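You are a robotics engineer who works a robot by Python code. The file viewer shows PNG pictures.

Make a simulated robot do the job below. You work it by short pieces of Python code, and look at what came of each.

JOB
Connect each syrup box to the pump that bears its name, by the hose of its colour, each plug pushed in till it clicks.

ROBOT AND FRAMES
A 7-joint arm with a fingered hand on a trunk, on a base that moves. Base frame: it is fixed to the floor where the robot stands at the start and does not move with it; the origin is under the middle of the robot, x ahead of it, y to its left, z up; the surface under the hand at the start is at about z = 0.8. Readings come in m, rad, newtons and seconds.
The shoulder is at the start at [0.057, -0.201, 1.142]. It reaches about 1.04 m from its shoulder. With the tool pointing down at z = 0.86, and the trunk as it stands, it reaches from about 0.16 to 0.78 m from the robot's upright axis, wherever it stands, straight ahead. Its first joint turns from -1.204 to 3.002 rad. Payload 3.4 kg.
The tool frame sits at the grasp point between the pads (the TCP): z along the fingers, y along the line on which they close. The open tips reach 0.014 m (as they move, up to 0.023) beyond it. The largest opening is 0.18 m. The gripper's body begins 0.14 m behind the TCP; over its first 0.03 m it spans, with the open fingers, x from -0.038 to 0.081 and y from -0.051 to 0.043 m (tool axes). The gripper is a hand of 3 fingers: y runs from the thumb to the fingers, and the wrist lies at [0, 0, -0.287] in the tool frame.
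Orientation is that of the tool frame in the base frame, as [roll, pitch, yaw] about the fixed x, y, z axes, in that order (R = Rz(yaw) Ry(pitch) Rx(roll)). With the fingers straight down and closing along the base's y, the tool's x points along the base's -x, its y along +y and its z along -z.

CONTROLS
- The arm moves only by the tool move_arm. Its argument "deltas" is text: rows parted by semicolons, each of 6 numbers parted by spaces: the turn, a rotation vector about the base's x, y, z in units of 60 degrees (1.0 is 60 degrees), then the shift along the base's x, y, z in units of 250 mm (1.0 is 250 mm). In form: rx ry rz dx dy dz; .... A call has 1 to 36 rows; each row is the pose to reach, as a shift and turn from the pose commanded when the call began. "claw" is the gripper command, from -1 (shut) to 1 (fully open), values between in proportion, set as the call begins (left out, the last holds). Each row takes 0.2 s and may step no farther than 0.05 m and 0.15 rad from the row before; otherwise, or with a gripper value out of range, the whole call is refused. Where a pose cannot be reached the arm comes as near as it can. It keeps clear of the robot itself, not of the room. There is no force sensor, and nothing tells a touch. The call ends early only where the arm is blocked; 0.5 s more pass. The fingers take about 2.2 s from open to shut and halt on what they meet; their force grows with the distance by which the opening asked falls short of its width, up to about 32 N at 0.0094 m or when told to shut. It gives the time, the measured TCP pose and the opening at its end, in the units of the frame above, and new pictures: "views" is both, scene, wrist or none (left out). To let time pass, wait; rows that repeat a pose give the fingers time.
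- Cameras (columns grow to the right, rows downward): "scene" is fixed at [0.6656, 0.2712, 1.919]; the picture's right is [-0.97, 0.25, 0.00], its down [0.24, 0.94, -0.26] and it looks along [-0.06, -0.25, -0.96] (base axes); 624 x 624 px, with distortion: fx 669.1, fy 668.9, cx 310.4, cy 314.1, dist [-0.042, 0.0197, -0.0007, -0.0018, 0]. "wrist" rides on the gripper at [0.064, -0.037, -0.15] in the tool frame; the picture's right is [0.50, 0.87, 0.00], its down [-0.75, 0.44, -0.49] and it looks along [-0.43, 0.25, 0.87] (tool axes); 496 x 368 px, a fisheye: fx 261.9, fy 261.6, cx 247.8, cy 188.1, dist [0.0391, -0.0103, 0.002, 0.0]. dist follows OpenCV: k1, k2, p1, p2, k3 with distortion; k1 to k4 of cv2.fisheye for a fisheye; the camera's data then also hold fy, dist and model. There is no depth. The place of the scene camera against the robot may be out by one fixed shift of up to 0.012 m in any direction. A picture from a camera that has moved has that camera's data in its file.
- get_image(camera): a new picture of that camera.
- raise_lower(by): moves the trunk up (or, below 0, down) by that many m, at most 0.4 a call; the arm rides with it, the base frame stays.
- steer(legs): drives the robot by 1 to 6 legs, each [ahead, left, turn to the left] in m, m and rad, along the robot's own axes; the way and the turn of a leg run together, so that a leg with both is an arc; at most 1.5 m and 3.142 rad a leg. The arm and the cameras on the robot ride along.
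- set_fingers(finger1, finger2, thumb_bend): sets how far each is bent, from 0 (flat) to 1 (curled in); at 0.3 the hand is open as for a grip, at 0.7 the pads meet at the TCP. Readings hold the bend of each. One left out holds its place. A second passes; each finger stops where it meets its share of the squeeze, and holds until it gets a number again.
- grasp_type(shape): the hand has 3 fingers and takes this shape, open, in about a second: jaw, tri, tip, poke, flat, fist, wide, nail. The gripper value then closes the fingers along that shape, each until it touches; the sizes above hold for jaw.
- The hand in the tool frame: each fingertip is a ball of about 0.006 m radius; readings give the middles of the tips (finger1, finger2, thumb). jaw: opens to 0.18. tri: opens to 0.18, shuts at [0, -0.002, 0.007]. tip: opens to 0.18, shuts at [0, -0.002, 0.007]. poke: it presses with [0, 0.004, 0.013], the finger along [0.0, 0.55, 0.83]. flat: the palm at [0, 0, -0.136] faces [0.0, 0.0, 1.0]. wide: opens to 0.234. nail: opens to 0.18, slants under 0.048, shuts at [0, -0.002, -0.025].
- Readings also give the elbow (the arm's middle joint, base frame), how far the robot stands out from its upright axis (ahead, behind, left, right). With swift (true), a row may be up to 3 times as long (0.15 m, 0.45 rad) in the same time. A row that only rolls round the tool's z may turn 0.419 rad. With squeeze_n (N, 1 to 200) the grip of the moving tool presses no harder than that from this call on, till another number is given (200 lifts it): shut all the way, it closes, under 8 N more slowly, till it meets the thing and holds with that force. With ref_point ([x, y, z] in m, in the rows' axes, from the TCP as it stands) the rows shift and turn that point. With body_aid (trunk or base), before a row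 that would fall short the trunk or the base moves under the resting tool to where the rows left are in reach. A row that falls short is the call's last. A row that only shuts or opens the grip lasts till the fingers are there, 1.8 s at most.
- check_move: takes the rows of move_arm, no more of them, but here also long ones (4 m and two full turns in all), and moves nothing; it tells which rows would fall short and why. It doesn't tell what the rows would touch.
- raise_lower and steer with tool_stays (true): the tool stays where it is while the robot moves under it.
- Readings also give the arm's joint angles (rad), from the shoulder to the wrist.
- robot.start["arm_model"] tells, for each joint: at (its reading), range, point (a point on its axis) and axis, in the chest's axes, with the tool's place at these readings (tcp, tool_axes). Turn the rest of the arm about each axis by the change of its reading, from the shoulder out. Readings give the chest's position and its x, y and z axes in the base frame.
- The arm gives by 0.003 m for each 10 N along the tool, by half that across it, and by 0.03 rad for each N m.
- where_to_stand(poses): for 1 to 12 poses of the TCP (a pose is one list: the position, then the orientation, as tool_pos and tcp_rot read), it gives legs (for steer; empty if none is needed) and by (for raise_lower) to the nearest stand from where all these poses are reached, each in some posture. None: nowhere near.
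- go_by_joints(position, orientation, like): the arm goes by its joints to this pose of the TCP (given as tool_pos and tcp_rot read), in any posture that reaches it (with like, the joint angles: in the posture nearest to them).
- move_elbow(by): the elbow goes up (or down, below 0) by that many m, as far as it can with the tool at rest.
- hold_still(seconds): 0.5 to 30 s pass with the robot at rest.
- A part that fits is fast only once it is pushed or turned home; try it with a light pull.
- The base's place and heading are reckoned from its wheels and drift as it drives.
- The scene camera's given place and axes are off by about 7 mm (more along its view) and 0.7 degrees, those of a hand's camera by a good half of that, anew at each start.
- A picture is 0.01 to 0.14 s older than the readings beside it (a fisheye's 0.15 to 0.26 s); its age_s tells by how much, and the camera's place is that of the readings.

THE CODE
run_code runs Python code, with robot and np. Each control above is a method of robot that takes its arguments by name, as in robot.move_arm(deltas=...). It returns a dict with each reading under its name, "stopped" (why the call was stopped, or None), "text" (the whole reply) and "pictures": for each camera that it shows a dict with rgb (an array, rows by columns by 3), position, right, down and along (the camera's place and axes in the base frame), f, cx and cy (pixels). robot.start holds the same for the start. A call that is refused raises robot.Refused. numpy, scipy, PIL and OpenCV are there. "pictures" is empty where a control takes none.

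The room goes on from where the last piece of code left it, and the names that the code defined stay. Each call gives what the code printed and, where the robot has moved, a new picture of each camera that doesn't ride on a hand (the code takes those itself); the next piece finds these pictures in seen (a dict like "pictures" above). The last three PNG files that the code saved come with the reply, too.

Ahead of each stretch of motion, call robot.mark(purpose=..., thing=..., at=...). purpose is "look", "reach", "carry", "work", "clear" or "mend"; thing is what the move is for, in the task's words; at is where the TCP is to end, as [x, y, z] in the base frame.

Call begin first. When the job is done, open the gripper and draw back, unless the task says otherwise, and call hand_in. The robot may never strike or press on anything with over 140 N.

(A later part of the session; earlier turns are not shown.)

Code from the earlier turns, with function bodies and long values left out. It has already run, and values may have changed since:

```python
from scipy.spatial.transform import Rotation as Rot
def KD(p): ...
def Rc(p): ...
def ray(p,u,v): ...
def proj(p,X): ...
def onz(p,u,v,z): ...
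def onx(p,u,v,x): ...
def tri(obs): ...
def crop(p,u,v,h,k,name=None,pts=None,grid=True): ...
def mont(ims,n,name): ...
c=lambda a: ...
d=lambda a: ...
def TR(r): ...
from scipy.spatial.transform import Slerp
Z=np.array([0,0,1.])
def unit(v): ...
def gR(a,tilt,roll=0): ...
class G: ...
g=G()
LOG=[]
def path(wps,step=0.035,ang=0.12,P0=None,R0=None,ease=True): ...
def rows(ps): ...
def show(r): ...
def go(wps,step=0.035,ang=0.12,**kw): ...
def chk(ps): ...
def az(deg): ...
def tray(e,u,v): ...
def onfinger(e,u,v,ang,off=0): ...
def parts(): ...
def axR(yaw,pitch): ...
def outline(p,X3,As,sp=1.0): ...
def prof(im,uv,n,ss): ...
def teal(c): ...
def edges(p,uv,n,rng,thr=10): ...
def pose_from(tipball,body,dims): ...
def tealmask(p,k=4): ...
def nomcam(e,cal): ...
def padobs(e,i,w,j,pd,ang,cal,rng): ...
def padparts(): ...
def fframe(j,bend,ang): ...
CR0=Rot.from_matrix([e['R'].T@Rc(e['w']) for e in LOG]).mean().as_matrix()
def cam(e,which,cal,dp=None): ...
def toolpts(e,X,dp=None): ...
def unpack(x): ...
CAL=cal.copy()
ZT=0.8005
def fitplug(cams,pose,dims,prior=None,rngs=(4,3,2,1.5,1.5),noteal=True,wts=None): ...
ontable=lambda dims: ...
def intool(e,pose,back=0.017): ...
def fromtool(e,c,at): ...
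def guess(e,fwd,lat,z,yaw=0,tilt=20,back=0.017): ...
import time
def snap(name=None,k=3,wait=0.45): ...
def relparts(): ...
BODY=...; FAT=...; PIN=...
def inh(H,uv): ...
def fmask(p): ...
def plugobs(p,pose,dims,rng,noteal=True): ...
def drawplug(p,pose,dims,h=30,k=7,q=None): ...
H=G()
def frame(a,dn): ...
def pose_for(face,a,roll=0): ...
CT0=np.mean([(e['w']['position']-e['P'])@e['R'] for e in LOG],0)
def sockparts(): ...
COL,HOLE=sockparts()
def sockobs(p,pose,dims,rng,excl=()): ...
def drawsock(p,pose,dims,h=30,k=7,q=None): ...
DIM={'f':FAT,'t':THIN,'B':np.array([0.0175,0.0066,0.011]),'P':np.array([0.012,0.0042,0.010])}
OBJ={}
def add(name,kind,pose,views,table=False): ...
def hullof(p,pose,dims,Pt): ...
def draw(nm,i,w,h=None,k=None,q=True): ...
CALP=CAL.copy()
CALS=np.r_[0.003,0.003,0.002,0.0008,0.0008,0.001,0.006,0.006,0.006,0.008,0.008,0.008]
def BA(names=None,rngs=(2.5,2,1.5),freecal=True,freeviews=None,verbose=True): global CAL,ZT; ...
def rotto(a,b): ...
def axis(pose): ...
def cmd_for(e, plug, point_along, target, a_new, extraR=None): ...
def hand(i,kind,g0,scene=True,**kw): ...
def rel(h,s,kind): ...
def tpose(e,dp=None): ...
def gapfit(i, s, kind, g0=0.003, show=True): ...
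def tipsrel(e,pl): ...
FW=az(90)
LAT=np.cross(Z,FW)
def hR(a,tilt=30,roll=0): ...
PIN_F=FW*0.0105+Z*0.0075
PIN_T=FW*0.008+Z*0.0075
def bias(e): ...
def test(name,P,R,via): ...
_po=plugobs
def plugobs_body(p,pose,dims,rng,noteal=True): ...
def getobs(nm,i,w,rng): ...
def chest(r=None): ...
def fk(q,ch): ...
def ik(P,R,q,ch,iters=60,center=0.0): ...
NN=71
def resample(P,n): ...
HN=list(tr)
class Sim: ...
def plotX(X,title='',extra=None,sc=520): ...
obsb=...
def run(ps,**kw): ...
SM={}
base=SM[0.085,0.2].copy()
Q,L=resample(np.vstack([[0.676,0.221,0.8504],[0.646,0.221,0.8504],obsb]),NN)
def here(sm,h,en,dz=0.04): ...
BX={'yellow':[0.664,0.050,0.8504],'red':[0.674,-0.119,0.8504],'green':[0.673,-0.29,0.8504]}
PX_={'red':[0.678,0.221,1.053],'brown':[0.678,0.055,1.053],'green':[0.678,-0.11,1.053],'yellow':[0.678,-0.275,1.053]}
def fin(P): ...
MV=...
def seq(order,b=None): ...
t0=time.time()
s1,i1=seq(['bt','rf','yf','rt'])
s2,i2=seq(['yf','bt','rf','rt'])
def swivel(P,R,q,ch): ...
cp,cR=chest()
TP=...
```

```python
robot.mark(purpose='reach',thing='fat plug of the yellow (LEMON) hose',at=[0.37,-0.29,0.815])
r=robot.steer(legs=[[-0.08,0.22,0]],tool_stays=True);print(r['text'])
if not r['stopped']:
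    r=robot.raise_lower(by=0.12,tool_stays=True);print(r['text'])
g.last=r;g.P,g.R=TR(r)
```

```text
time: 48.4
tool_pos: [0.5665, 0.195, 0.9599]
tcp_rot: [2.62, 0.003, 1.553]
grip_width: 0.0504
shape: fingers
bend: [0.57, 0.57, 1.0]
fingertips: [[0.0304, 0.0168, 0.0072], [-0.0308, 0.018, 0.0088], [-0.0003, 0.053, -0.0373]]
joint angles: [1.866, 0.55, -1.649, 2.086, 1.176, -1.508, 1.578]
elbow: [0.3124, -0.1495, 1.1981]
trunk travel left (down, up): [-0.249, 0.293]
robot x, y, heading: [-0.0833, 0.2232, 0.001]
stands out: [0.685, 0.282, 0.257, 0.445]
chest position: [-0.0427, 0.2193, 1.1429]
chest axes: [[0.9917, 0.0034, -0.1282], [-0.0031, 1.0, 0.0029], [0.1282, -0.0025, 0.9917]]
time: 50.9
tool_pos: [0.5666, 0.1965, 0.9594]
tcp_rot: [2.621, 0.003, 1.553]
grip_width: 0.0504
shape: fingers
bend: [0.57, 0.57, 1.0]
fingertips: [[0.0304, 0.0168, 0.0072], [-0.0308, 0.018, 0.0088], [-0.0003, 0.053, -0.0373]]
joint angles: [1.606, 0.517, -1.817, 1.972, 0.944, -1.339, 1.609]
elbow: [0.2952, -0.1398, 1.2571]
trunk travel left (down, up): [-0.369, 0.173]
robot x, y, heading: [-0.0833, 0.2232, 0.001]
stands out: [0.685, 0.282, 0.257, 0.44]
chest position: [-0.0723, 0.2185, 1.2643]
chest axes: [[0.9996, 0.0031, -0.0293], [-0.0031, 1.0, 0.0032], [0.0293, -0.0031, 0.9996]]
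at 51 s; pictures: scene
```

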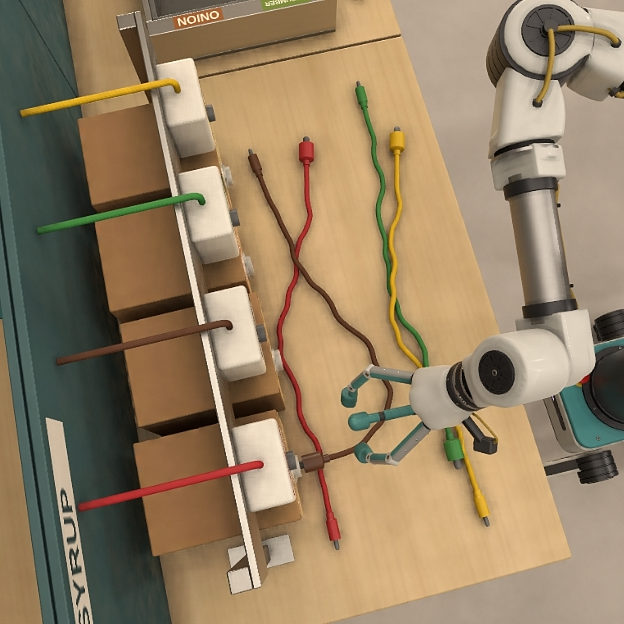

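```python
CAL=np.r_[CAL[:12],np.zeros(6)];CALP=np.r_[CALP[:12],np.zeros(6)];CALS=np.r_[CALS[:12],0.003,0.003,0.01,0.008,0.008,0.002]
EC=np.array([0.55,0,0.9]);EP=len(LOG)
for e in LOG:e['ep']=0
def tpose(e,dp=None,cal=None):
    if dp is None: dp=e.get('dp',np.zeros(6))
    if cal is None: cal=CAL
    if 'P2' not in e:
        R2=Rc(e['w'])@CR0.T; Pc=e['w']['position']-R2@CT0
        if np.linalg.norm(Pc-e['P'])>0.0035: e['R2']=R2;e['P2']=Pc
        else: e['R2']=Rot.from_matrix([R2,e['R']]).mean().as_matrix(); e['P2']=0.5*(e['P']+Pc)
    P,R=e['P2']+dp[3:6],Rot.from_rotvec(dp[:3]).as_matrix()@e['R2']
    if e.get('ep',1): E=Rot.from_rotvec(cal[12:15]).as_matrix();P=EC+E@(P-EC)+cal[15:18];R=E@R
    return P,R
def cam(e,which,cal,dp=None):
    p=dict(e[which])
    if which=='w':
        P,R=tpose(e,dp,cal); pos=P+R@(CT0+cal[3:6]); Rm=R@Rot.from_rotvec(cal[0:3]).as_matrix()@CR0
    else:
        pos=np.array(p['position'])+cal[9:12]; Rm=Rot.from_rotvec(cal[6:9]).as_matrix()@Rc(p)
    p['position']=pos;p['right'],p['down'],p['along']=Rm.T; return p
def tocmd(P,R):
    E=Rot.from_rotvec(CAL[12:15]).as_matrix();return EC+E.T@(np.array(P)-CAL[15:18]-EC),E.T@R
e=snap();i=len(LOG)-1;SC=cam(LOG[0],'s',CAL)
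X=onz(SC,264.5,332.5,1.053);add('colaP','P',np.r_[X,0,0],[(0,'s'),(i,'w')]);print(X)
X=onz(SC,237.5,216.8,1.053);add('greenP','P',np.r_[X,0,0],[(0,'s')]);print(X)
X=onz(SC,213.3,112.2,1.053);add('lemonP','P',np.r_[X,0,0],[(0,'s')]);print(X)
for nm in('colaP','greenP','lemonP'):OBJ[nm]['prior']=lambda x:[(x[2]-OBJ['berryP']['pose'][2])/0.0004,(x[0]-OBJ['berryP']['pose'][0])/0.001]
mont([draw(n,i,'w',24,8,q=False) for n in('rt','colaB','berryB','colaP')],4,'a.png')
```

```text
snap 25 cam in tool [ 0.0622 -0.0372 -0.1512]
[0.6826 0.0513 1.053 ]
[ 0.6817 -0.1197  1.053 ]
[ 0.6805 -0.2902  1.053 ]
at 51 s; pictures: a.png
```

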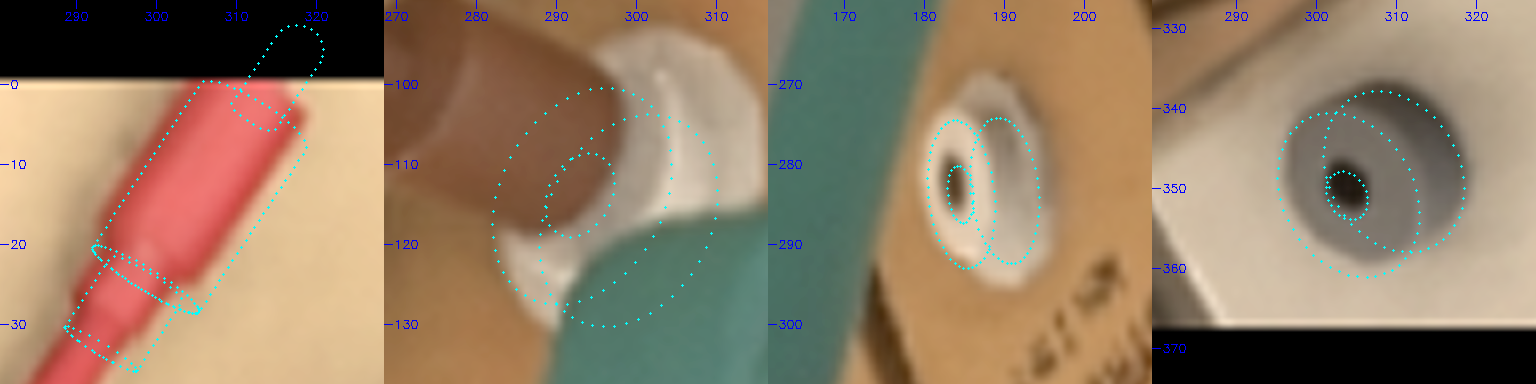

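```python
OBJ['rt']['views'].append((25,'w'));OBJ['berryB']['views'].append((25,'w'));OBJ['gf']['views']=OBJ['gf']['views']
def onscene(nm,kind,rear,tip,i=-1):
    i=i%len(LOG);p=cam(LOG[i],'s',CAL);D=DIM[kind];A=onz(p,*rear,ZT+D[0]);B=onz(p,*tip,ZT+D[0]);a=unit(B-A)
    add(nm,kind,np.r_[B-a*D[3],np.arctan2(a[1],a[0]),0],[(i,'s')],True)
onscene('yf','f',(396.2,153),(396.5,126));onscene('rf','f',(306.2,160),(305.7,136));onscene('gt','t',(363.5,102),(357,80.5));onscene('bt','t',(259,172),(250.8,149.5))
BA(rngs=(4,3,2,1.5),verbose=False);print(CAL,ZT)
for n in('yf','rf','gt','bt','colaP','greenP','lemonP','berryP'):print(n,OBJ[n]['pose'])
def grasp_pose(nm,tilt=28,roll=0,back=0.017,dz=None):
    o=OBJ[nm];ps=o['pose'];a=az(np.degrees(ps[3]));cg=ps[:3]-axis(ps)*back
    cg[2]=ZT+(dz if dz is not None else (0.0145 if o['kind']=='f' else 0.0105));R=hR(a,tilt,roll)
    return cg-R@(PIN_F if o['kind']=='f' else PIN_T),R
def settle(ps,n=1):
    (Pa,Ra),(Pb,Rb)=(ps[-2] if len(ps)>1 else (g.P,g.R)),ps[-1]
    return ps[:-1]+[(Pa+(Pb-Pa)*0.85,Slerp([0,1],Rot.from_matrix([Ra,Rb]))(0.85).as_matrix())]+[ps[-1]]*n
def goto(wps,step=0.04,ang=0.13,check=True,**kw):
    ps=settle(path(wps,step,ang))
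    if check:
        t=robot.check_move(deltas=rows(ps[:36]))['text'].split('\n')[0]
        if 'every row' not in t: print(t);return None
    return run(ps,**kw)
Pg,Rg=tocmd(*grasp_pose('yf'));print(Pg)
r=goto([(np.array([0.46,-0.08,0.96]),hR(az(-55),28)),(Pg+[0.003,0.01,0.045],Rg)])
e=snap('w.png',2)
```

```text
[-0.0013  0.003   0.0058 -0.0025  0.0018  0.005   0.001   0.0043  0.0054
  0.0147 -0.0015 -0.0002  0.0002 -0.0004  0.0002  0.0025 -0.0037 -0.0006] 0.7992793753158441
yf [ 0.3645 -0.3183  0.813  -1.8773 -0.0006]
rf [ 0.5331 -0.3378  0.813  -1.8048 -0.0015]
gt [ 0.4053 -0.433   0.8082 -1.609  -0.0009]
bt [ 0.6349 -0.3411  0.8081 -1.4653 -0.0035]
colaP [ 0.6845  0.0506  1.0505 -0.0002 -0.    ]
greenP [ 0.6843 -0.12    1.0502 -0.0001  0.    ]
lemonP [ 0.6838 -0.2918  1.0502 -0.0001 -0.    ]
berryP [ 0.6853  0.2218  1.0502  0.     -0.0001]
[ 0.3709 -0.2862  0.8162]
t 55.3 P [ 0.3728 -0.2763  0.8613] err mm [-1.0918 -0.0674  0.0912] rot err [ 0.0006  0.0006 -0.0002] stop None 
  bend [0.57, 0.57, 1.0] tips [[0.0304, 0.0168, 0.0072], [-0.0308, 0.018, 0.0088], [-0.0003, 0.053, -0.0373]] w 0.0504 
  q [1.466, 1.199, -1.84, 1.981, 1.155, -1.682, 2.728] elbow [0.1113, -0.3238, 1.2316]
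snap 26 cam in tool [ 0.0645 -0.0369 -0.1496]
at 55 s; pictures: scene, w.png
```

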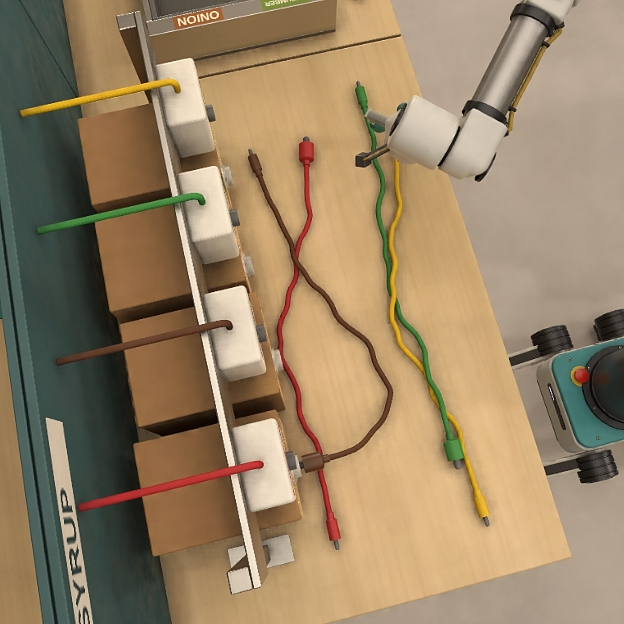

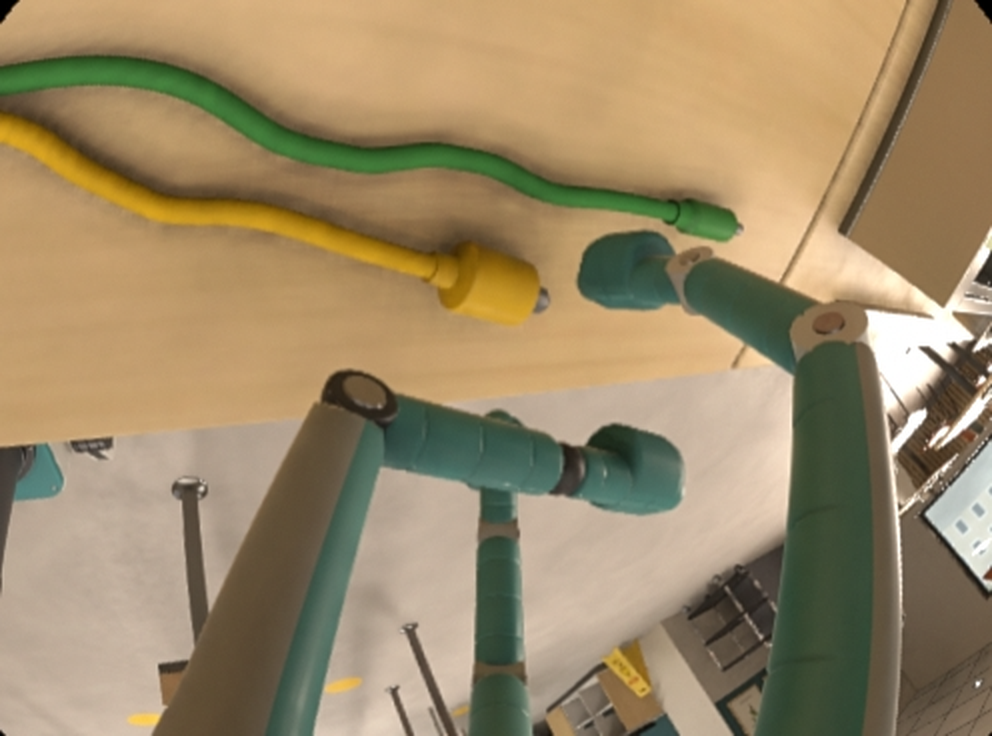

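```python
def see(nm,i,rngs=(6,5,4,3,2)):
    # bring view i in for a plug on the table: coarse fit first
    o=OBJ[nm];D=DIM[o['kind']];pp,_=fitplug([cam(LOG[i],'w',CAL)],o['pose'],D,ontable(D),rngs=rngs);print(nm,'moved by',((pp-o['pose'])[:3]*1000).round(1));o['pose']=pp;o['views'].append((i,'w'))
see('yf',26);see('gt',26)
BA(rngs=(4,3,2,1.5),verbose=False);print(CAL,ZT,LOG[26]['dp'])
mont([draw('yf',26,'w'),draw('gt',26,'w'),draw('yf',25,'s'),draw('rt',25,'w')],4,'a.png')
def cmd(P,R,e):
    Pa,Ra=tpose(e);return np.array(P)-(Pa-e['cP']),R@(Ra.T@e['cR'])
def cmd(P,R,e):
    Pa,Ra=tpose(e);return np.array(P)-(Pa-e['cP']),(e['cR']@Ra.T)@R
print(OBJ['yf']['pose'],cmd(*grasp_pose('yf'),LOG[26])[0])
```

```text
fit [ 0.3657 -0.3147  0.8129] [-106.5113   -0.4105] n [152] rms 0.57
yf moved by [ 1.2  3.7 -0.2]
fit [ 0.4058 -0.429   0.8081] [-93.0181  -0.276 ] n [76] rms 0.25
gt moved by [ 0.5  3.9 -0.1]
[-0.0013  0.0032  0.0051 -0.0026  0.0019  0.0051  0.0022  0.0028  0.006
  0.0129 -0.0027 -0.001  -0.0004  0.0012  0.0007  0.0029 -0.0054 -0.0006] 0.7994066717683144 [-0.0001  0.0001 -0.0001 -0.0002 -0.0002  0.0001]
[ 0.3656 -0.3171  0.8132 -1.8603 -0.0056] [ 0.3721 -0.2822  0.8161]
at 55 s; pictures: a.png
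```

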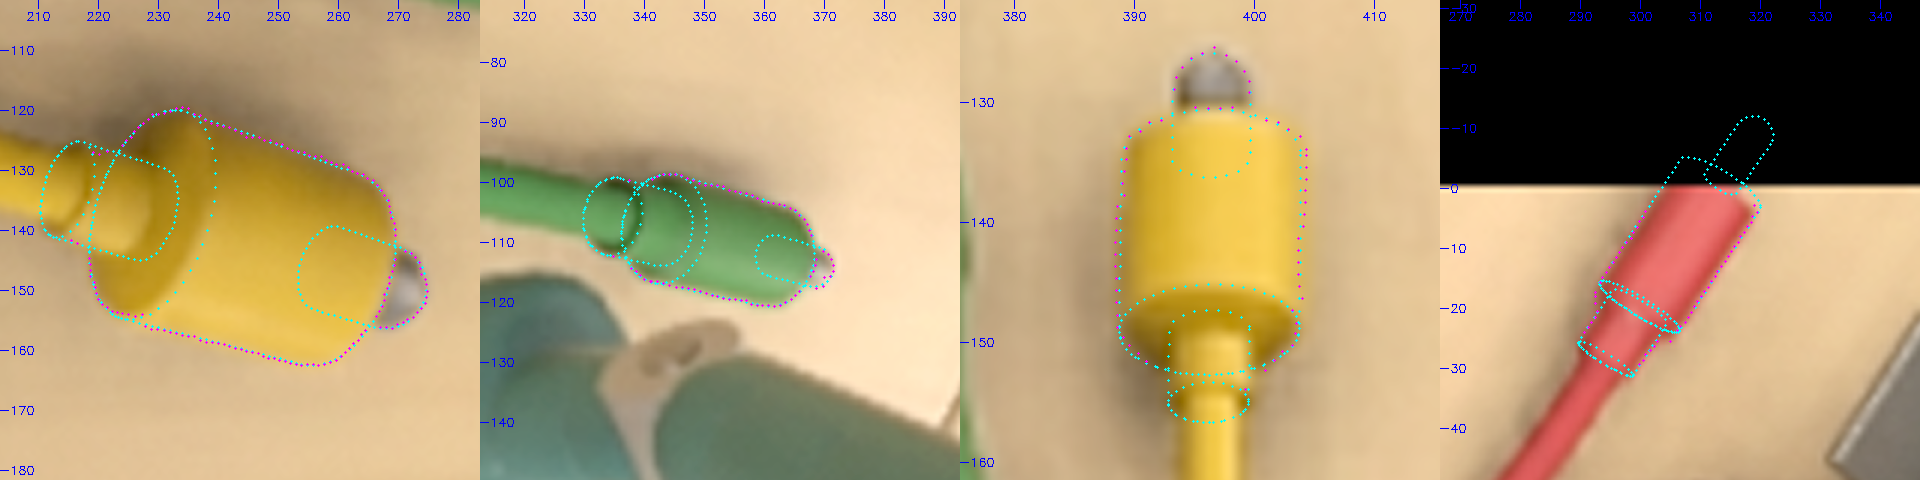

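```python
def intool(e,pose,back=0.017):
    P,R=tpose(e);a=axis(pose);c=(pose[:3]-a*back-P)@R;at=a@R
    print('in tool: fwd %.4f lat %.4f z %.4f | yaw %.1f tilt %.1f'%(c@FW,c@LAT,c[2],np.degrees(np.arcsin(at@LAT)),np.degrees(np.arctan2(at[2],at@FW))))
    return (pose[:3]-P)@R,at
def pinch(num=0.72):
    r=robot.set_fingers(finger1=num,finger2=num);g.last=r;show(r);time.sleep(0.6)
r=goto([cmd(*grasp_pose('yf'),LOG[26])],step=0.016)
e=snap();pp,_=fitplug([cam(e,'w',CAL)],OBJ['yf']['pose'],FAT,ontable(FAT));cc,at=intool(e,pp)
c_=cc-at*0.017
assert abs(c_@LAT)<0.003 and abs(c_@FW-0.0105)<0.004
pinch()
robot.mark(purpose='carry',thing='fat plug of the yellow hose, to the LEMON box',at=[0.645,0.05,0.852])
r=goto([(g.P+[0.004,0,0.035],g.R)],step=0.015)
e=snap('w.png',2);i=len(LOG)-1
pp=hand(i,'f',guess(e,0.006,0,0.009,0,28),scene=False);H.c,H.a=intool(e,pp);tipsrel(e,pp)
mont([draw('h%d'%i,i,'w',48,7)],1,'a.png')
```

```text
t 56.8 P [ 0.3705 -0.2838  0.8169] err mm [-1.5519 -1.5915  0.7543] rot err [-0.0008 -0.0027  0.0034] stop None 
  bend [0.57, 0.57, 1.0] tips [[0.0304, 0.0168, 0.0072], [-0.0308, 0.018, 0.0088], [-0.0003, 0.053, -0.0373]] w 0.0504 
  q [1.386, 1.183, -1.861, 1.932, 1.089, -1.595, 2.724] elbow [0.1149, -0.3223, 1.2164]
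snap 27 cam in tool [ 0.0669 -0.0357 -0.151 ]
fit [ 0.3663 -0.3173  0.8127] [-106.2647   -0.6432] n [167] rms 0.55
in tool: fwd 0.0081 lat 0.0003 z 0.0091 | yaw -0.2 tilt 28.6
t 57.6 P [ 0.3719 -0.2844  0.8197] err mm [-0.1519 -2.1915  3.5543] rot err [-0.003  -0.0031  0.0024] stop None 
  bend [0.65, 0.65, 1.0] tips [[0.018, 0.0056, 0.0073], [-0.0179, 0.0059, 0.0082], [-0.0003, 0.053, -0.0373]] w 0.0533 
  q [1.388, 1.185, -1.859, 1.932, 1.089, -1.599, 2.723] elbow [0.113, -0.321, 1.2163]
t 59.2 P [ 0.376  -0.2821  0.8521] err mm [-0.0519  0.1085  0.9543] rot err [ 0.0005 -0.002   0.0024] stop None 
  bend [0.65, 0.65, 1.0] tips [[0.0183, 0.005, 0.0083], [-0.0173, 0.0058, 0.0081], [-0.0003, 0.053, -0.0373]] w 0.0541 
  q [1.436, 1.197, -1.836, 1.958, 1.127, -1.653, 2.705] elbow [0.1117, -0.3239, 1.2266]
snap 28 cam in tool [ 0.0642 -0.0359 -0.1497]
fit [ 0.3729 -0.3115  0.8451] [-106.5365    1.9603] n [132] rms 0.52
in tool: fwd 0.0025 lat -0.0008 z 0.0097 | yaw 0.1 tilt 26.0
tips in plug frame mm [[-15.4, 17.5, 2.4], [-14.7, -18.1, 2.8], [7.8, -1.1, 64.4]] radial [17.7 18.3 64.4]
at 59 s; pictures: scene, w.png, a.png
```

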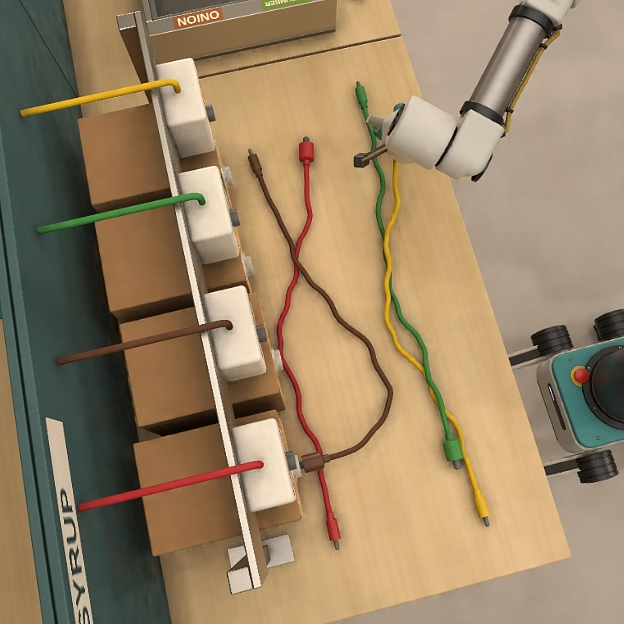

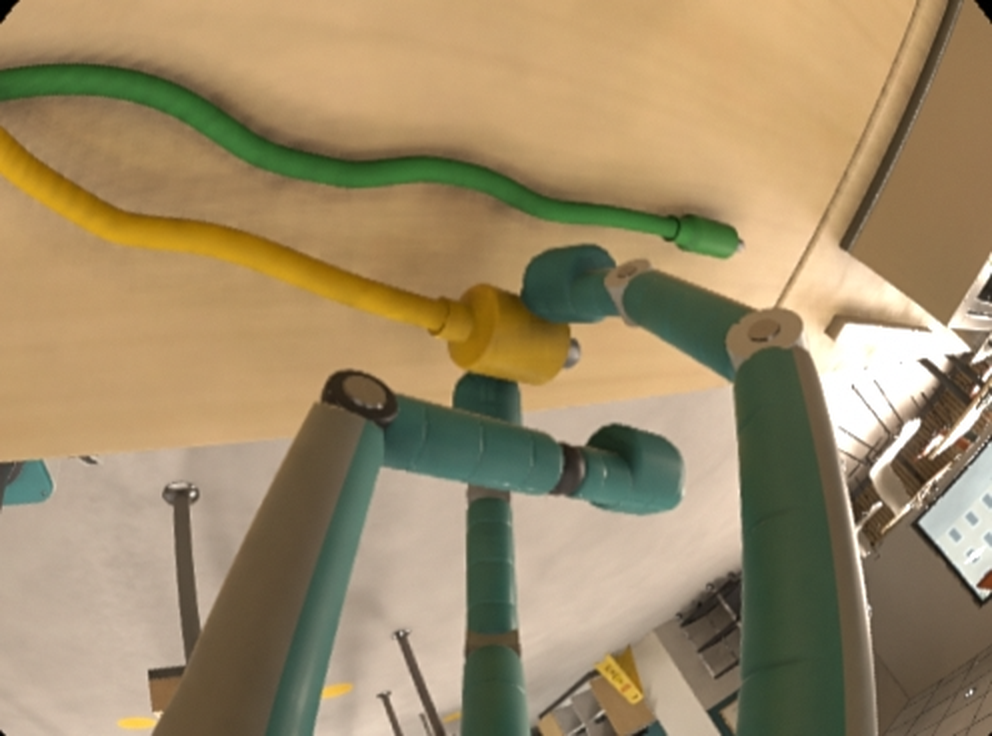

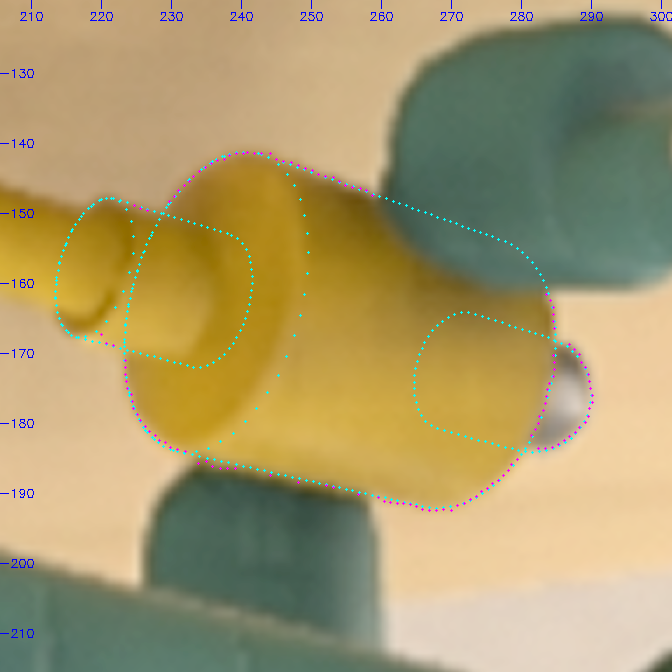

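```python
def pf(face,h,roll=0,e=None,pitch=0):
    P,R=pose_for(face,axR(np.radians(h),np.radians(pitch))[:,0],roll);return cmd(P,R,e or LOG[-1])
def aim(sn,kind,img=True,scene=True,w=None):
    e=snap(w,2);i=len(LOG)-1
    hand(i,kind,fromtool(e,H.c,H.a),scene=scene);OBJ[sn]['views'].append((i,'w'))
    BA(['h%d'%i,sn],rngs=(3,2.5,2,1.5),freecal=False,freeviews=[i]);rel('h%d'%i,sn,kind);H.c,H.a=intool(e,OBJ['h%d'%i]['pose'])
    mont([draw('h%d'%i,i,'w',42,6),draw('h%d'%i,i,'s',21,12),draw(sn,i,'w',28,9)],3,'a.png');return e,OBJ['h%d'%i]['pose']
so=OBJ['lemonB']['pose'];print(so)
r=goto([pf([0.45,-0.28,0.90],-50),pf([0.55,-0.14,0.92],15),pf([0.59,0.0,0.885],22),pf(so[:3]-[0.055,0.002,-0.002],3,pitch=-2),pf(so[:3]-[0.029,0,0],0,pitch=-2)],step=0.03,ang=0.12)
e,pl=aim('lemonB','f',w='w.png')
```

```text
[ 0.6703  0.0503  0.8487 -0.0076 -0.0006]
t 65.4 P [0.6159 0.0561 0.8576] err mm [0.5464 0.275  1.1954] rot err [0.0043 0.0049 0.004 ] stop None 
  bend [0.66, 0.64, 1.0] tips [[0.0164, 0.0023, 0.0079], [-0.0167, 0.0076, 0.0087], [-0.0003, 0.053, -0.0373]] w 0.0562 
  q [1.463, 0.705, -1.826, 1.752, 0.981, -1.087, 1.257] elbow [0.2527, -0.204, 1.2128]
snap 29 cam in tool [ 0.0627 -0.0369 -0.151 ]
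fit [0.6413 0.0543 0.8497] [13.2325  4.2627] n [142] rms 0.82
rms px 0.3944964974298096 774
29 [ 0.0001  0.0006  0.0002 -0.0003  0.0011 -0.0004]
h29 [0.6409 0.0554 0.8493] [13.3  4. ] sd [0.3 0.2 0.4] [0.4 0.6]
lemonB [0.6704 0.0502 0.8486] [0.1 0. ] sd [0.2 0.2 0.3] [0.4 0.1]
face [-29.5   5.3   0.7] pin ball [-18.7   7.8   1.5] tip gap 12.9 yaw,pitch [13.2  4. ]
in tool: fwd 0.0017 lat -0.0003 z 0.0103 | yaw -13.1 tilt 19.7
at 66 s; pictures: scene, w.png, a.png
```

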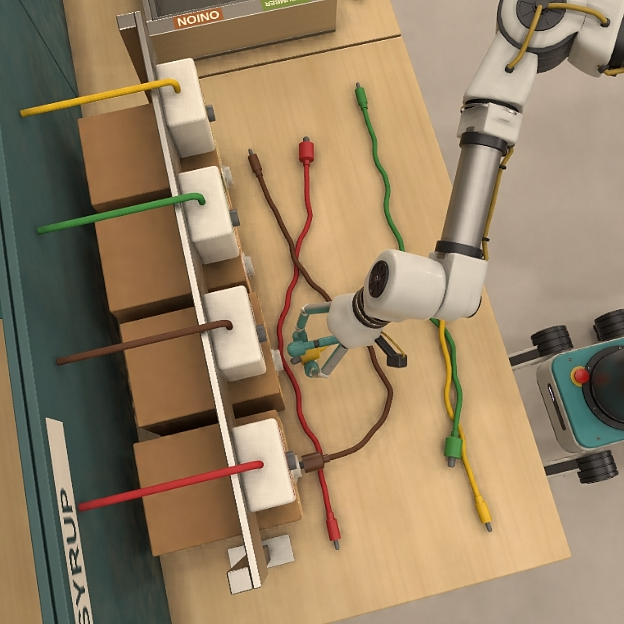

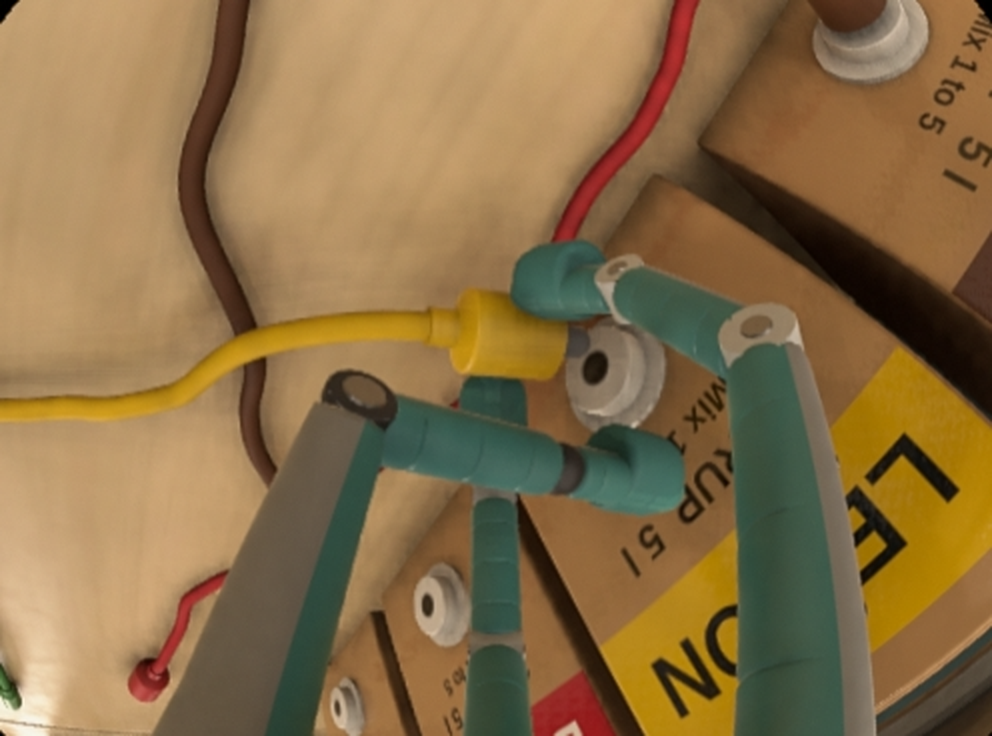

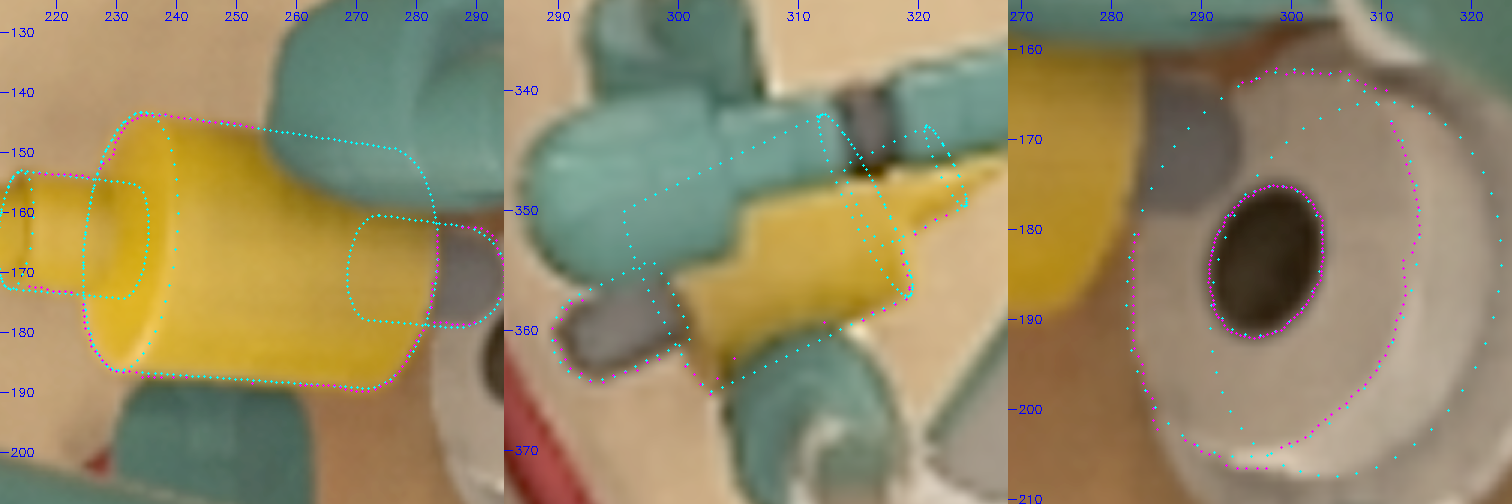

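```python
def approach(e,pl,sn,kind,gap=0.004,dyaw=0,dpitch=1,step=0.008,ang=0.07,dz=0):
    so=OBJ[sn]['pose'];sa=axis(so);D=DIM[kind];an=axR(so[3]+np.radians(dyaw),np.radians(dpitch))[:,0]
    return goto([cmd_for(e,pl,D[3]-D[2],so[:3]-sa*(gap+D[2])+[0,0,dz],an)],step=step,ang=ang)
OBJ['lemonB']['pose'][3]=np.radians(-0.4)
r=approach(e,pl,'lemonB','f',dyaw=-1.5,dpitch=0.5)
e,pl=aim('lemonB','f')
```

```text
t 67.2 P [0.6243 0.0569 0.8588] err mm [0.3696 0.0364 1.8412] rot err [ 0.0014 -0.007   0.004 ] stop None 
  bend [0.66, 0.64, 1.0] tips [[0.0169, 0.0009, 0.0082], [-0.0167, 0.0076, 0.0087], [-0.0003, 0.053, -0.0373]] w 0.0564 
  q [1.456, 0.611, -1.784, 1.646, 1.047, -1.225, 1.452] elbow [0.274, -0.172, 1.2106]
snap 30 cam in tool [ 0.0629 -0.0355 -0.1503]
fit [0.6499 0.0501 0.851 ] [1.0409 6.9162] n [153] rms 0.73
rms px 0.3930891205280706 894
30 [ 0.      0.0004  0.     -0.0004  0.0005 -0.0006]
h30 [0.6495 0.0507 0.8504] [1.1 6.8] sd [0.3 0.3 0.4] [0.4 0.6]
lemonB [0.6704 0.0502 0.8486] [0.3 0. ] sd [0.2 0.1 0.2] [0.4 0.1]
face [-20.9   0.6   1.8] pin ball [-9.9  0.7  3.1] tip gap 4.0 yaw,pitch [0.8 6.8]
in tool: fwd 0.0017 lat -0.0005 z 0.0105 | yaw -15.9 tilt 13.6
at 68 s; pictures: scene, a.png
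```

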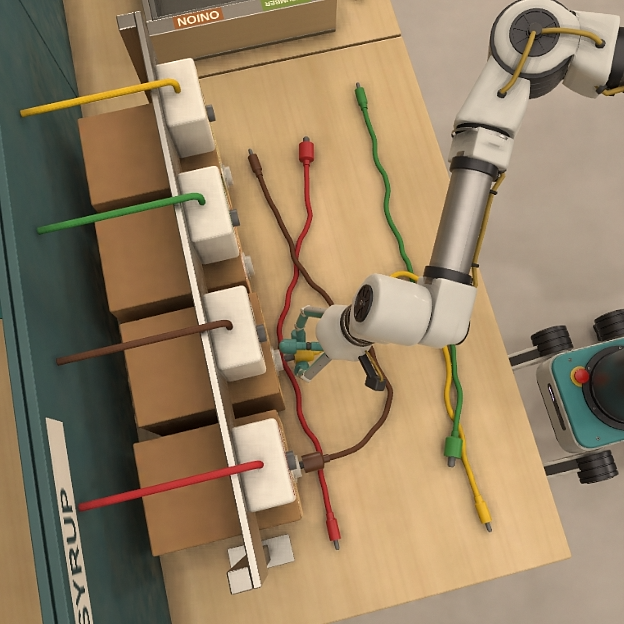

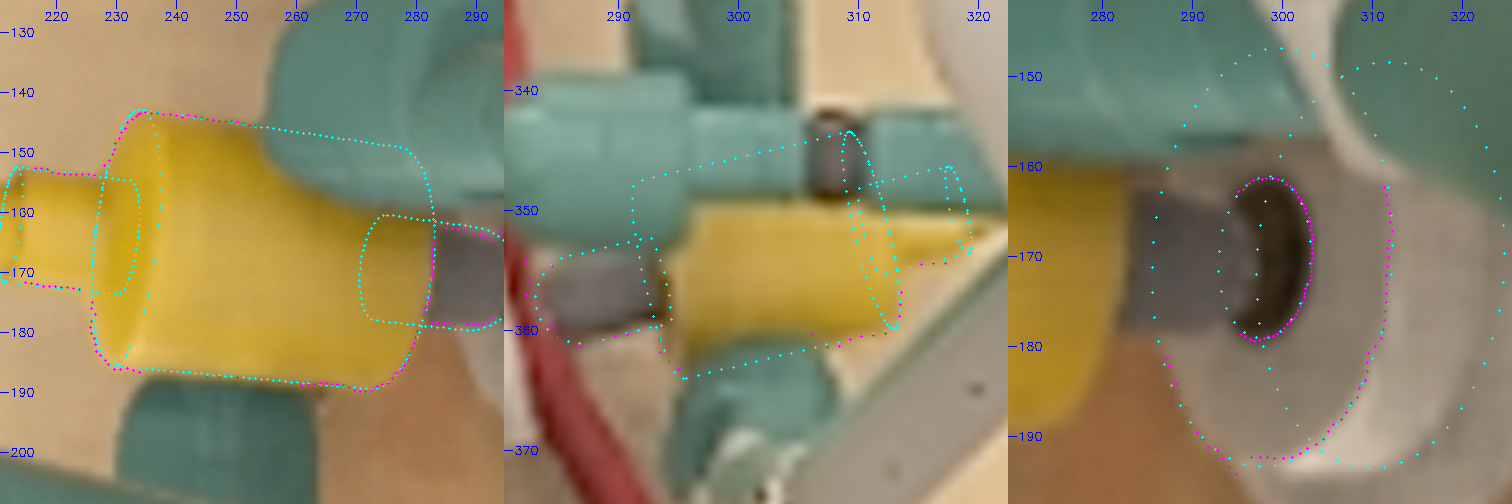

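```python
def pinchpt(e): return toolpts(e,e['tips'][:2]).mean(0)
def insert_path(e,pl,sn,kind,lean,over,back=0.016,seat=0.005,dz0=0):
    so=OBJ[sn]['pose'];sa=axis(so);D=DIM[kind];a=axis(pl);P,R=tpose(e)
    pv=pl[:3]-a*back;tipc=pl[:3]+a*(D[3]-D[2]);side=unit(np.cross(sa,Z))
    off=lambda X:(X-so[:3])-sa*((X-so[:3])@sa)
    s0=(pl[:3]+a*D[3]-so[:3])@sa;depth=D[3]-seat;out=[]
    ss=[s for s in np.arange(s0+0.003,depth+over-0.001,0.003)]+[depth+over]
    for s in ss:
        w1=np.clip((s-s0)/max(-s0,0.003),0,1);w2=np.clip((s-0.003)/(depth-0.004),0,1);w3=np.clip((s-0.002)/(depth+0.002),0,1)
        tgt=pv+sa*(s-s0)-w1*((1-w2)*(off(tipc)-Z*dz0)+w2*off(pv));dR=Rot.from_rotvec(side*np.radians(lean)*w3).as_matrix()
        out.append((e['cP']+tgt+dR@(P-pv)-P,dR@e['cR']))
    return out
def seated(sn,kind,g0=0.005):
    e=snap();i=len(LOG)-1;gp,o=gapfit(i,sn,kind,g0);tipsrel(e,e['pl']);u=proj(cam(e,'s',CAL),OBJ[sn]['pose'][:3]-[0.012,0,0])
    so=OBJ[sn]['pose'];Rp=axR(*so[3:]);pts=proj(cam(e,'s',CAL),(BODY[:48:2]@DIM[kind])@Rp.T+so[:3]-axis(so)*0.005)
    return [o,crop(e['s'],*u,22,14,pts=pts)]
OBJ['lemonB']['pose'][3]=np.radians(-0.3)
ps=insert_path(e,pl,'lemonB','f',13,0.007,dz0=-0.0005)
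robot.mark(purpose='work',thing='fat plug of the yellow hose into the LEMON box',at=[float(v) for v in ps[-1][0]])
print(np.array([p for p,_ in ps])-g.P,np.degrees(np.arccos(-ps[-1][1][2,2])))
r=run(ps+[ps[-1]]*2)
mont(seated('lemonB','f'),2,'a.png')
```

```text
[[ 0.003  -0.0005 -0.0028]
 [ 0.006  -0.0007 -0.0036]
 [ 0.0086 -0.0005 -0.003 ]
 [ 0.0111 -0.0003 -0.002 ]
 [ 0.0137 -0.0001 -0.001 ]
 [ 0.0164 -0.0001 -0.0013]
 [ 0.0191 -0.0001 -0.0016]
 [ 0.0212 -0.0001 -0.0016]] 33.16740038652236
t 69.7 P [0.6413 0.0552 0.8565] err mm [-3.8109 -1.5502  1.0951] rot err [ 0.0028  0.0024 -0.0003] stop None 
  bend [0.69, 0.65, 1.0] tips [[0.0143, -0.005, 0.0064], [-0.0193, 0.0029, 0.0089], [-0.0003, 0.053, -0.0373]] w 0.0594 
  q [1.408, 0.66, -1.834, 1.731, 0.728, -1.145, 1.651] elbow [0.2611, -0.19, 1.1891]
snap 31 cam in tool [ 0.0644 -0.0366 -0.15  ]
gap mm 6.1 view shift [ 0.6 -0.  -0.9] 63 45
tips in plug frame mm [[-16.8, 13.9, -0.1], [-17.6, -20.7, 0.2], [2.8, -10.3, 67.2]] radial [13.9 20.7 68. ]
at 70 s; pictures: scene, a.png
```

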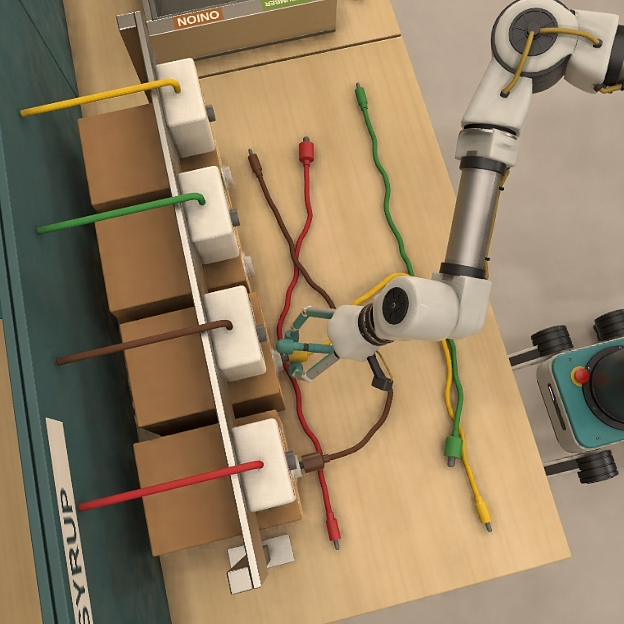

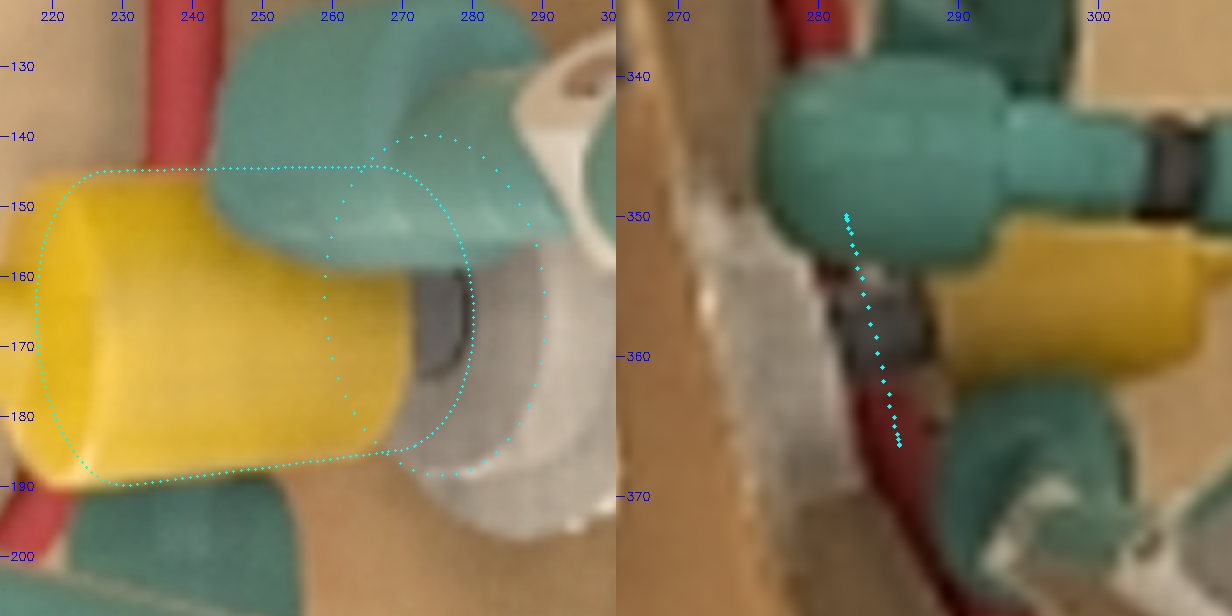

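```python
e=LOG[31];so=OBJ['lemonB']['pose']
def plugobs_in(sn):
    def f(p,pose,dims,rng,noteal=True):
        A,n,q=_po(p,pose,dims,rng,noteal);so=OBJ[sn]['pose'];X=(A@dims)@axR(*pose[3:]).T+pose[:3];k=(X-so[:3])@axis(so)<-0.001;return A[k],n[k],q[k]
    return f
def getobs(nm,i,w,rng):
    o=OBJ[nm];p=cam(LOG[i],w,CAL)
    if o['kind'] in 'ft': return (plugobs_in(o['in']) if 'in' in o else plugobs_body if o.get('nopin') else plugobs)(p,o['pose'],DIM[o['kind']],rng)
    ex=[]
    if nm=='colaB' and w=='s': ex=[hullof(p,OBJ['berryP']['pose'],DIM['P'],COL)]
    if 'h%d'%i in OBJ:
        h=OBJ['h%d'%i];ex+=[hullof(p,h['pose'],DIM[h['kind']],Pt) for Pt in (BODY,PIN)]
    return sockobs(p,o['pose'],DIM[o['kind']],rng,ex)
def insock(i,sn,kind,gap,yaw=0,pitch=0,rngs=(3,3,2.5,2,1.5),scene=True):
    so=OBJ[sn]['pose'];a=axR(so[3]+np.radians(yaw),np.radians(pitch))[:,0];nm='h%d'%i
    add(nm,kind,np.r_[so[:3]-a*gap,so[3]+np.radians(yaw),np.radians(pitch)],[(i,'w')]+([(i,'s')] if scene else []));OBJ[nm]['in']=sn
    def pr(x,so=so.copy()):
        a=axis(x);t=(so[0]-x[0])/a[0];return (x[:3]+a*t-so[:3])[1:]/0.0007
    OBJ[nm]['prior']=pr
    if (i,'w') not in OBJ[sn]['views']:OBJ[sn]['views'].append((i,'w'))
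    BA([nm,sn],rngs=rngs,freecal=False,freeviews=[i],verbose=False);rel(nm,sn,kind);tipsrel(LOG[i],OBJ[nm]['pose']);intool(LOG[i],OBJ[nm]['pose'])
    mont([draw(nm,i,'w',42,7),draw(nm,i,'s',21,14)],2,'a.png');return OBJ[nm]['pose']
pl=insock(31,'lemonB','f',0.0115,6,6)
```

```text
face [-10.6  -0.9  -0.7] pin ball [ 0.4 -0.3  0.6] tip gap -6.3 yaw,pitch [3.1 6.7]
tips in plug frame mm [[-11.3, 16.0, 1.6], [-14.1, -18.5, 2.3], [14.5, -9.3, 66.3]] radial [16.1 18.6 67. ]
in tool: fwd -0.0059 lat 0.0027 z 0.0074 | yaw -18.4 tilt 26.9
at 70 s; pictures: a.png
```

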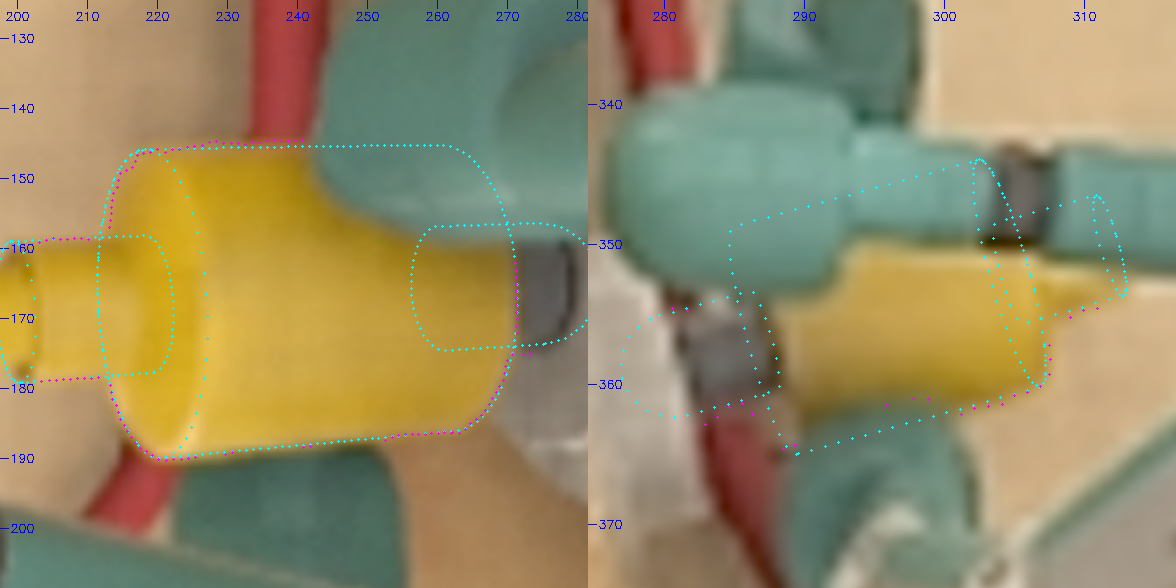

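```python
P0=g.P.copy()
r=run([(P0+np.array([0,0.0016,0.003])*w,g.R) for w in (0.4,0.8,1,1,1,1)])
e=snap();i=len(LOG)-1
mont([crop(e['w'],255,168,42,7),crop(e['s'],293,356,21,14)],2,'b.png')
```

```text
t 71.0 P [0.6424 0.0565 0.8594] err mm [-2.7109 -1.8502  0.9951] rot err [ 0.003  -0.0007 -0.0025] stop None 
  bend [0.68, 0.64, 1.0] tips [[0.014, -0.0038, 0.0056], [-0.0186, 0.0038, 0.0095], [-0.0003, 0.053, -0.0373]] w 0.0588 
  q [1.412, 0.658, -1.829, 1.73, 0.731, -1.148, 1.649] elbow [0.2623, -0.1914, 1.1905]
snap 32 cam in tool [ 0.0635 -0.0357 -0.1506]
at 71 s; pictures: scene, b.png
```

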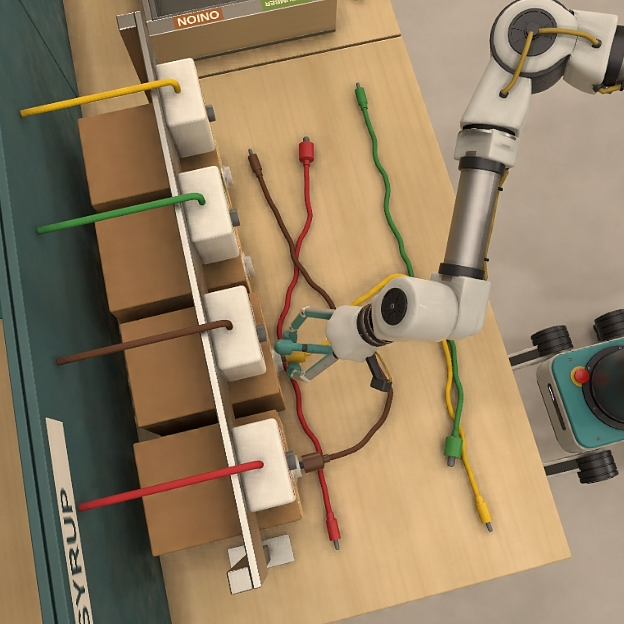

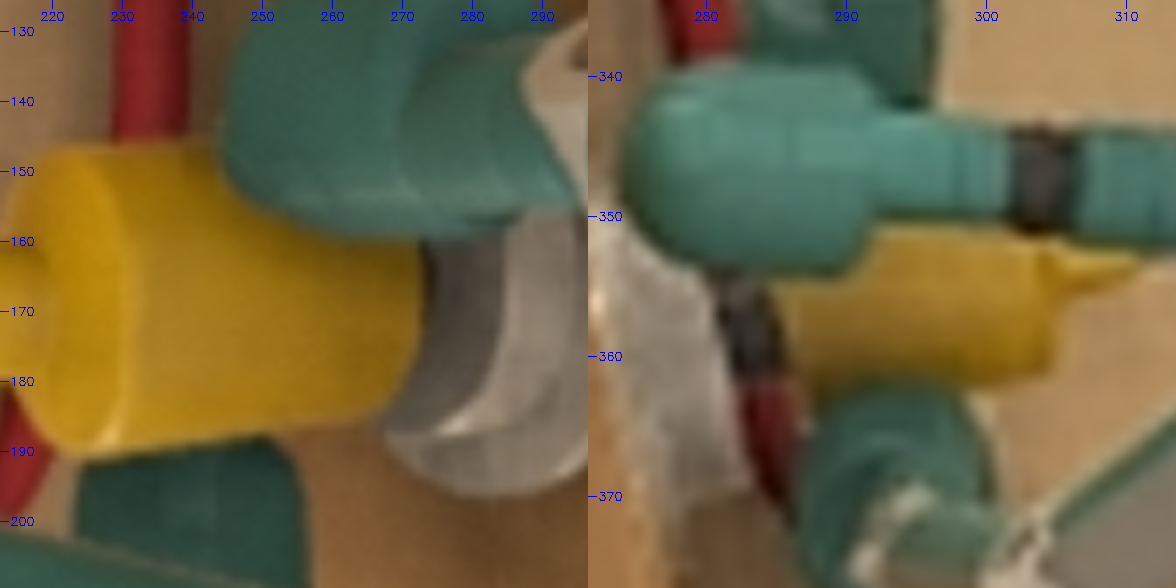

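```python
pl=insock(32,'lemonB','f',0.007,3,2)
```

```text
face [-7.5 -0.8  0.5] pin ball [ 3.6 -0.8  0.4] tip gap -9.6 yaw,pitch [-0.  -0.1]
tips in plug frame mm [[-13.3, 16.2, 3.6], [-13.7, -17.5, 2.7], [5.3, -7.6, 69.6]] radial [16.6 17.7 70.1]
in tool: fwd -0.0047 lat 0.0028 z 0.0082 | yaw -15.2 tilt 33.9
at 71 s; pictures: a.png
```

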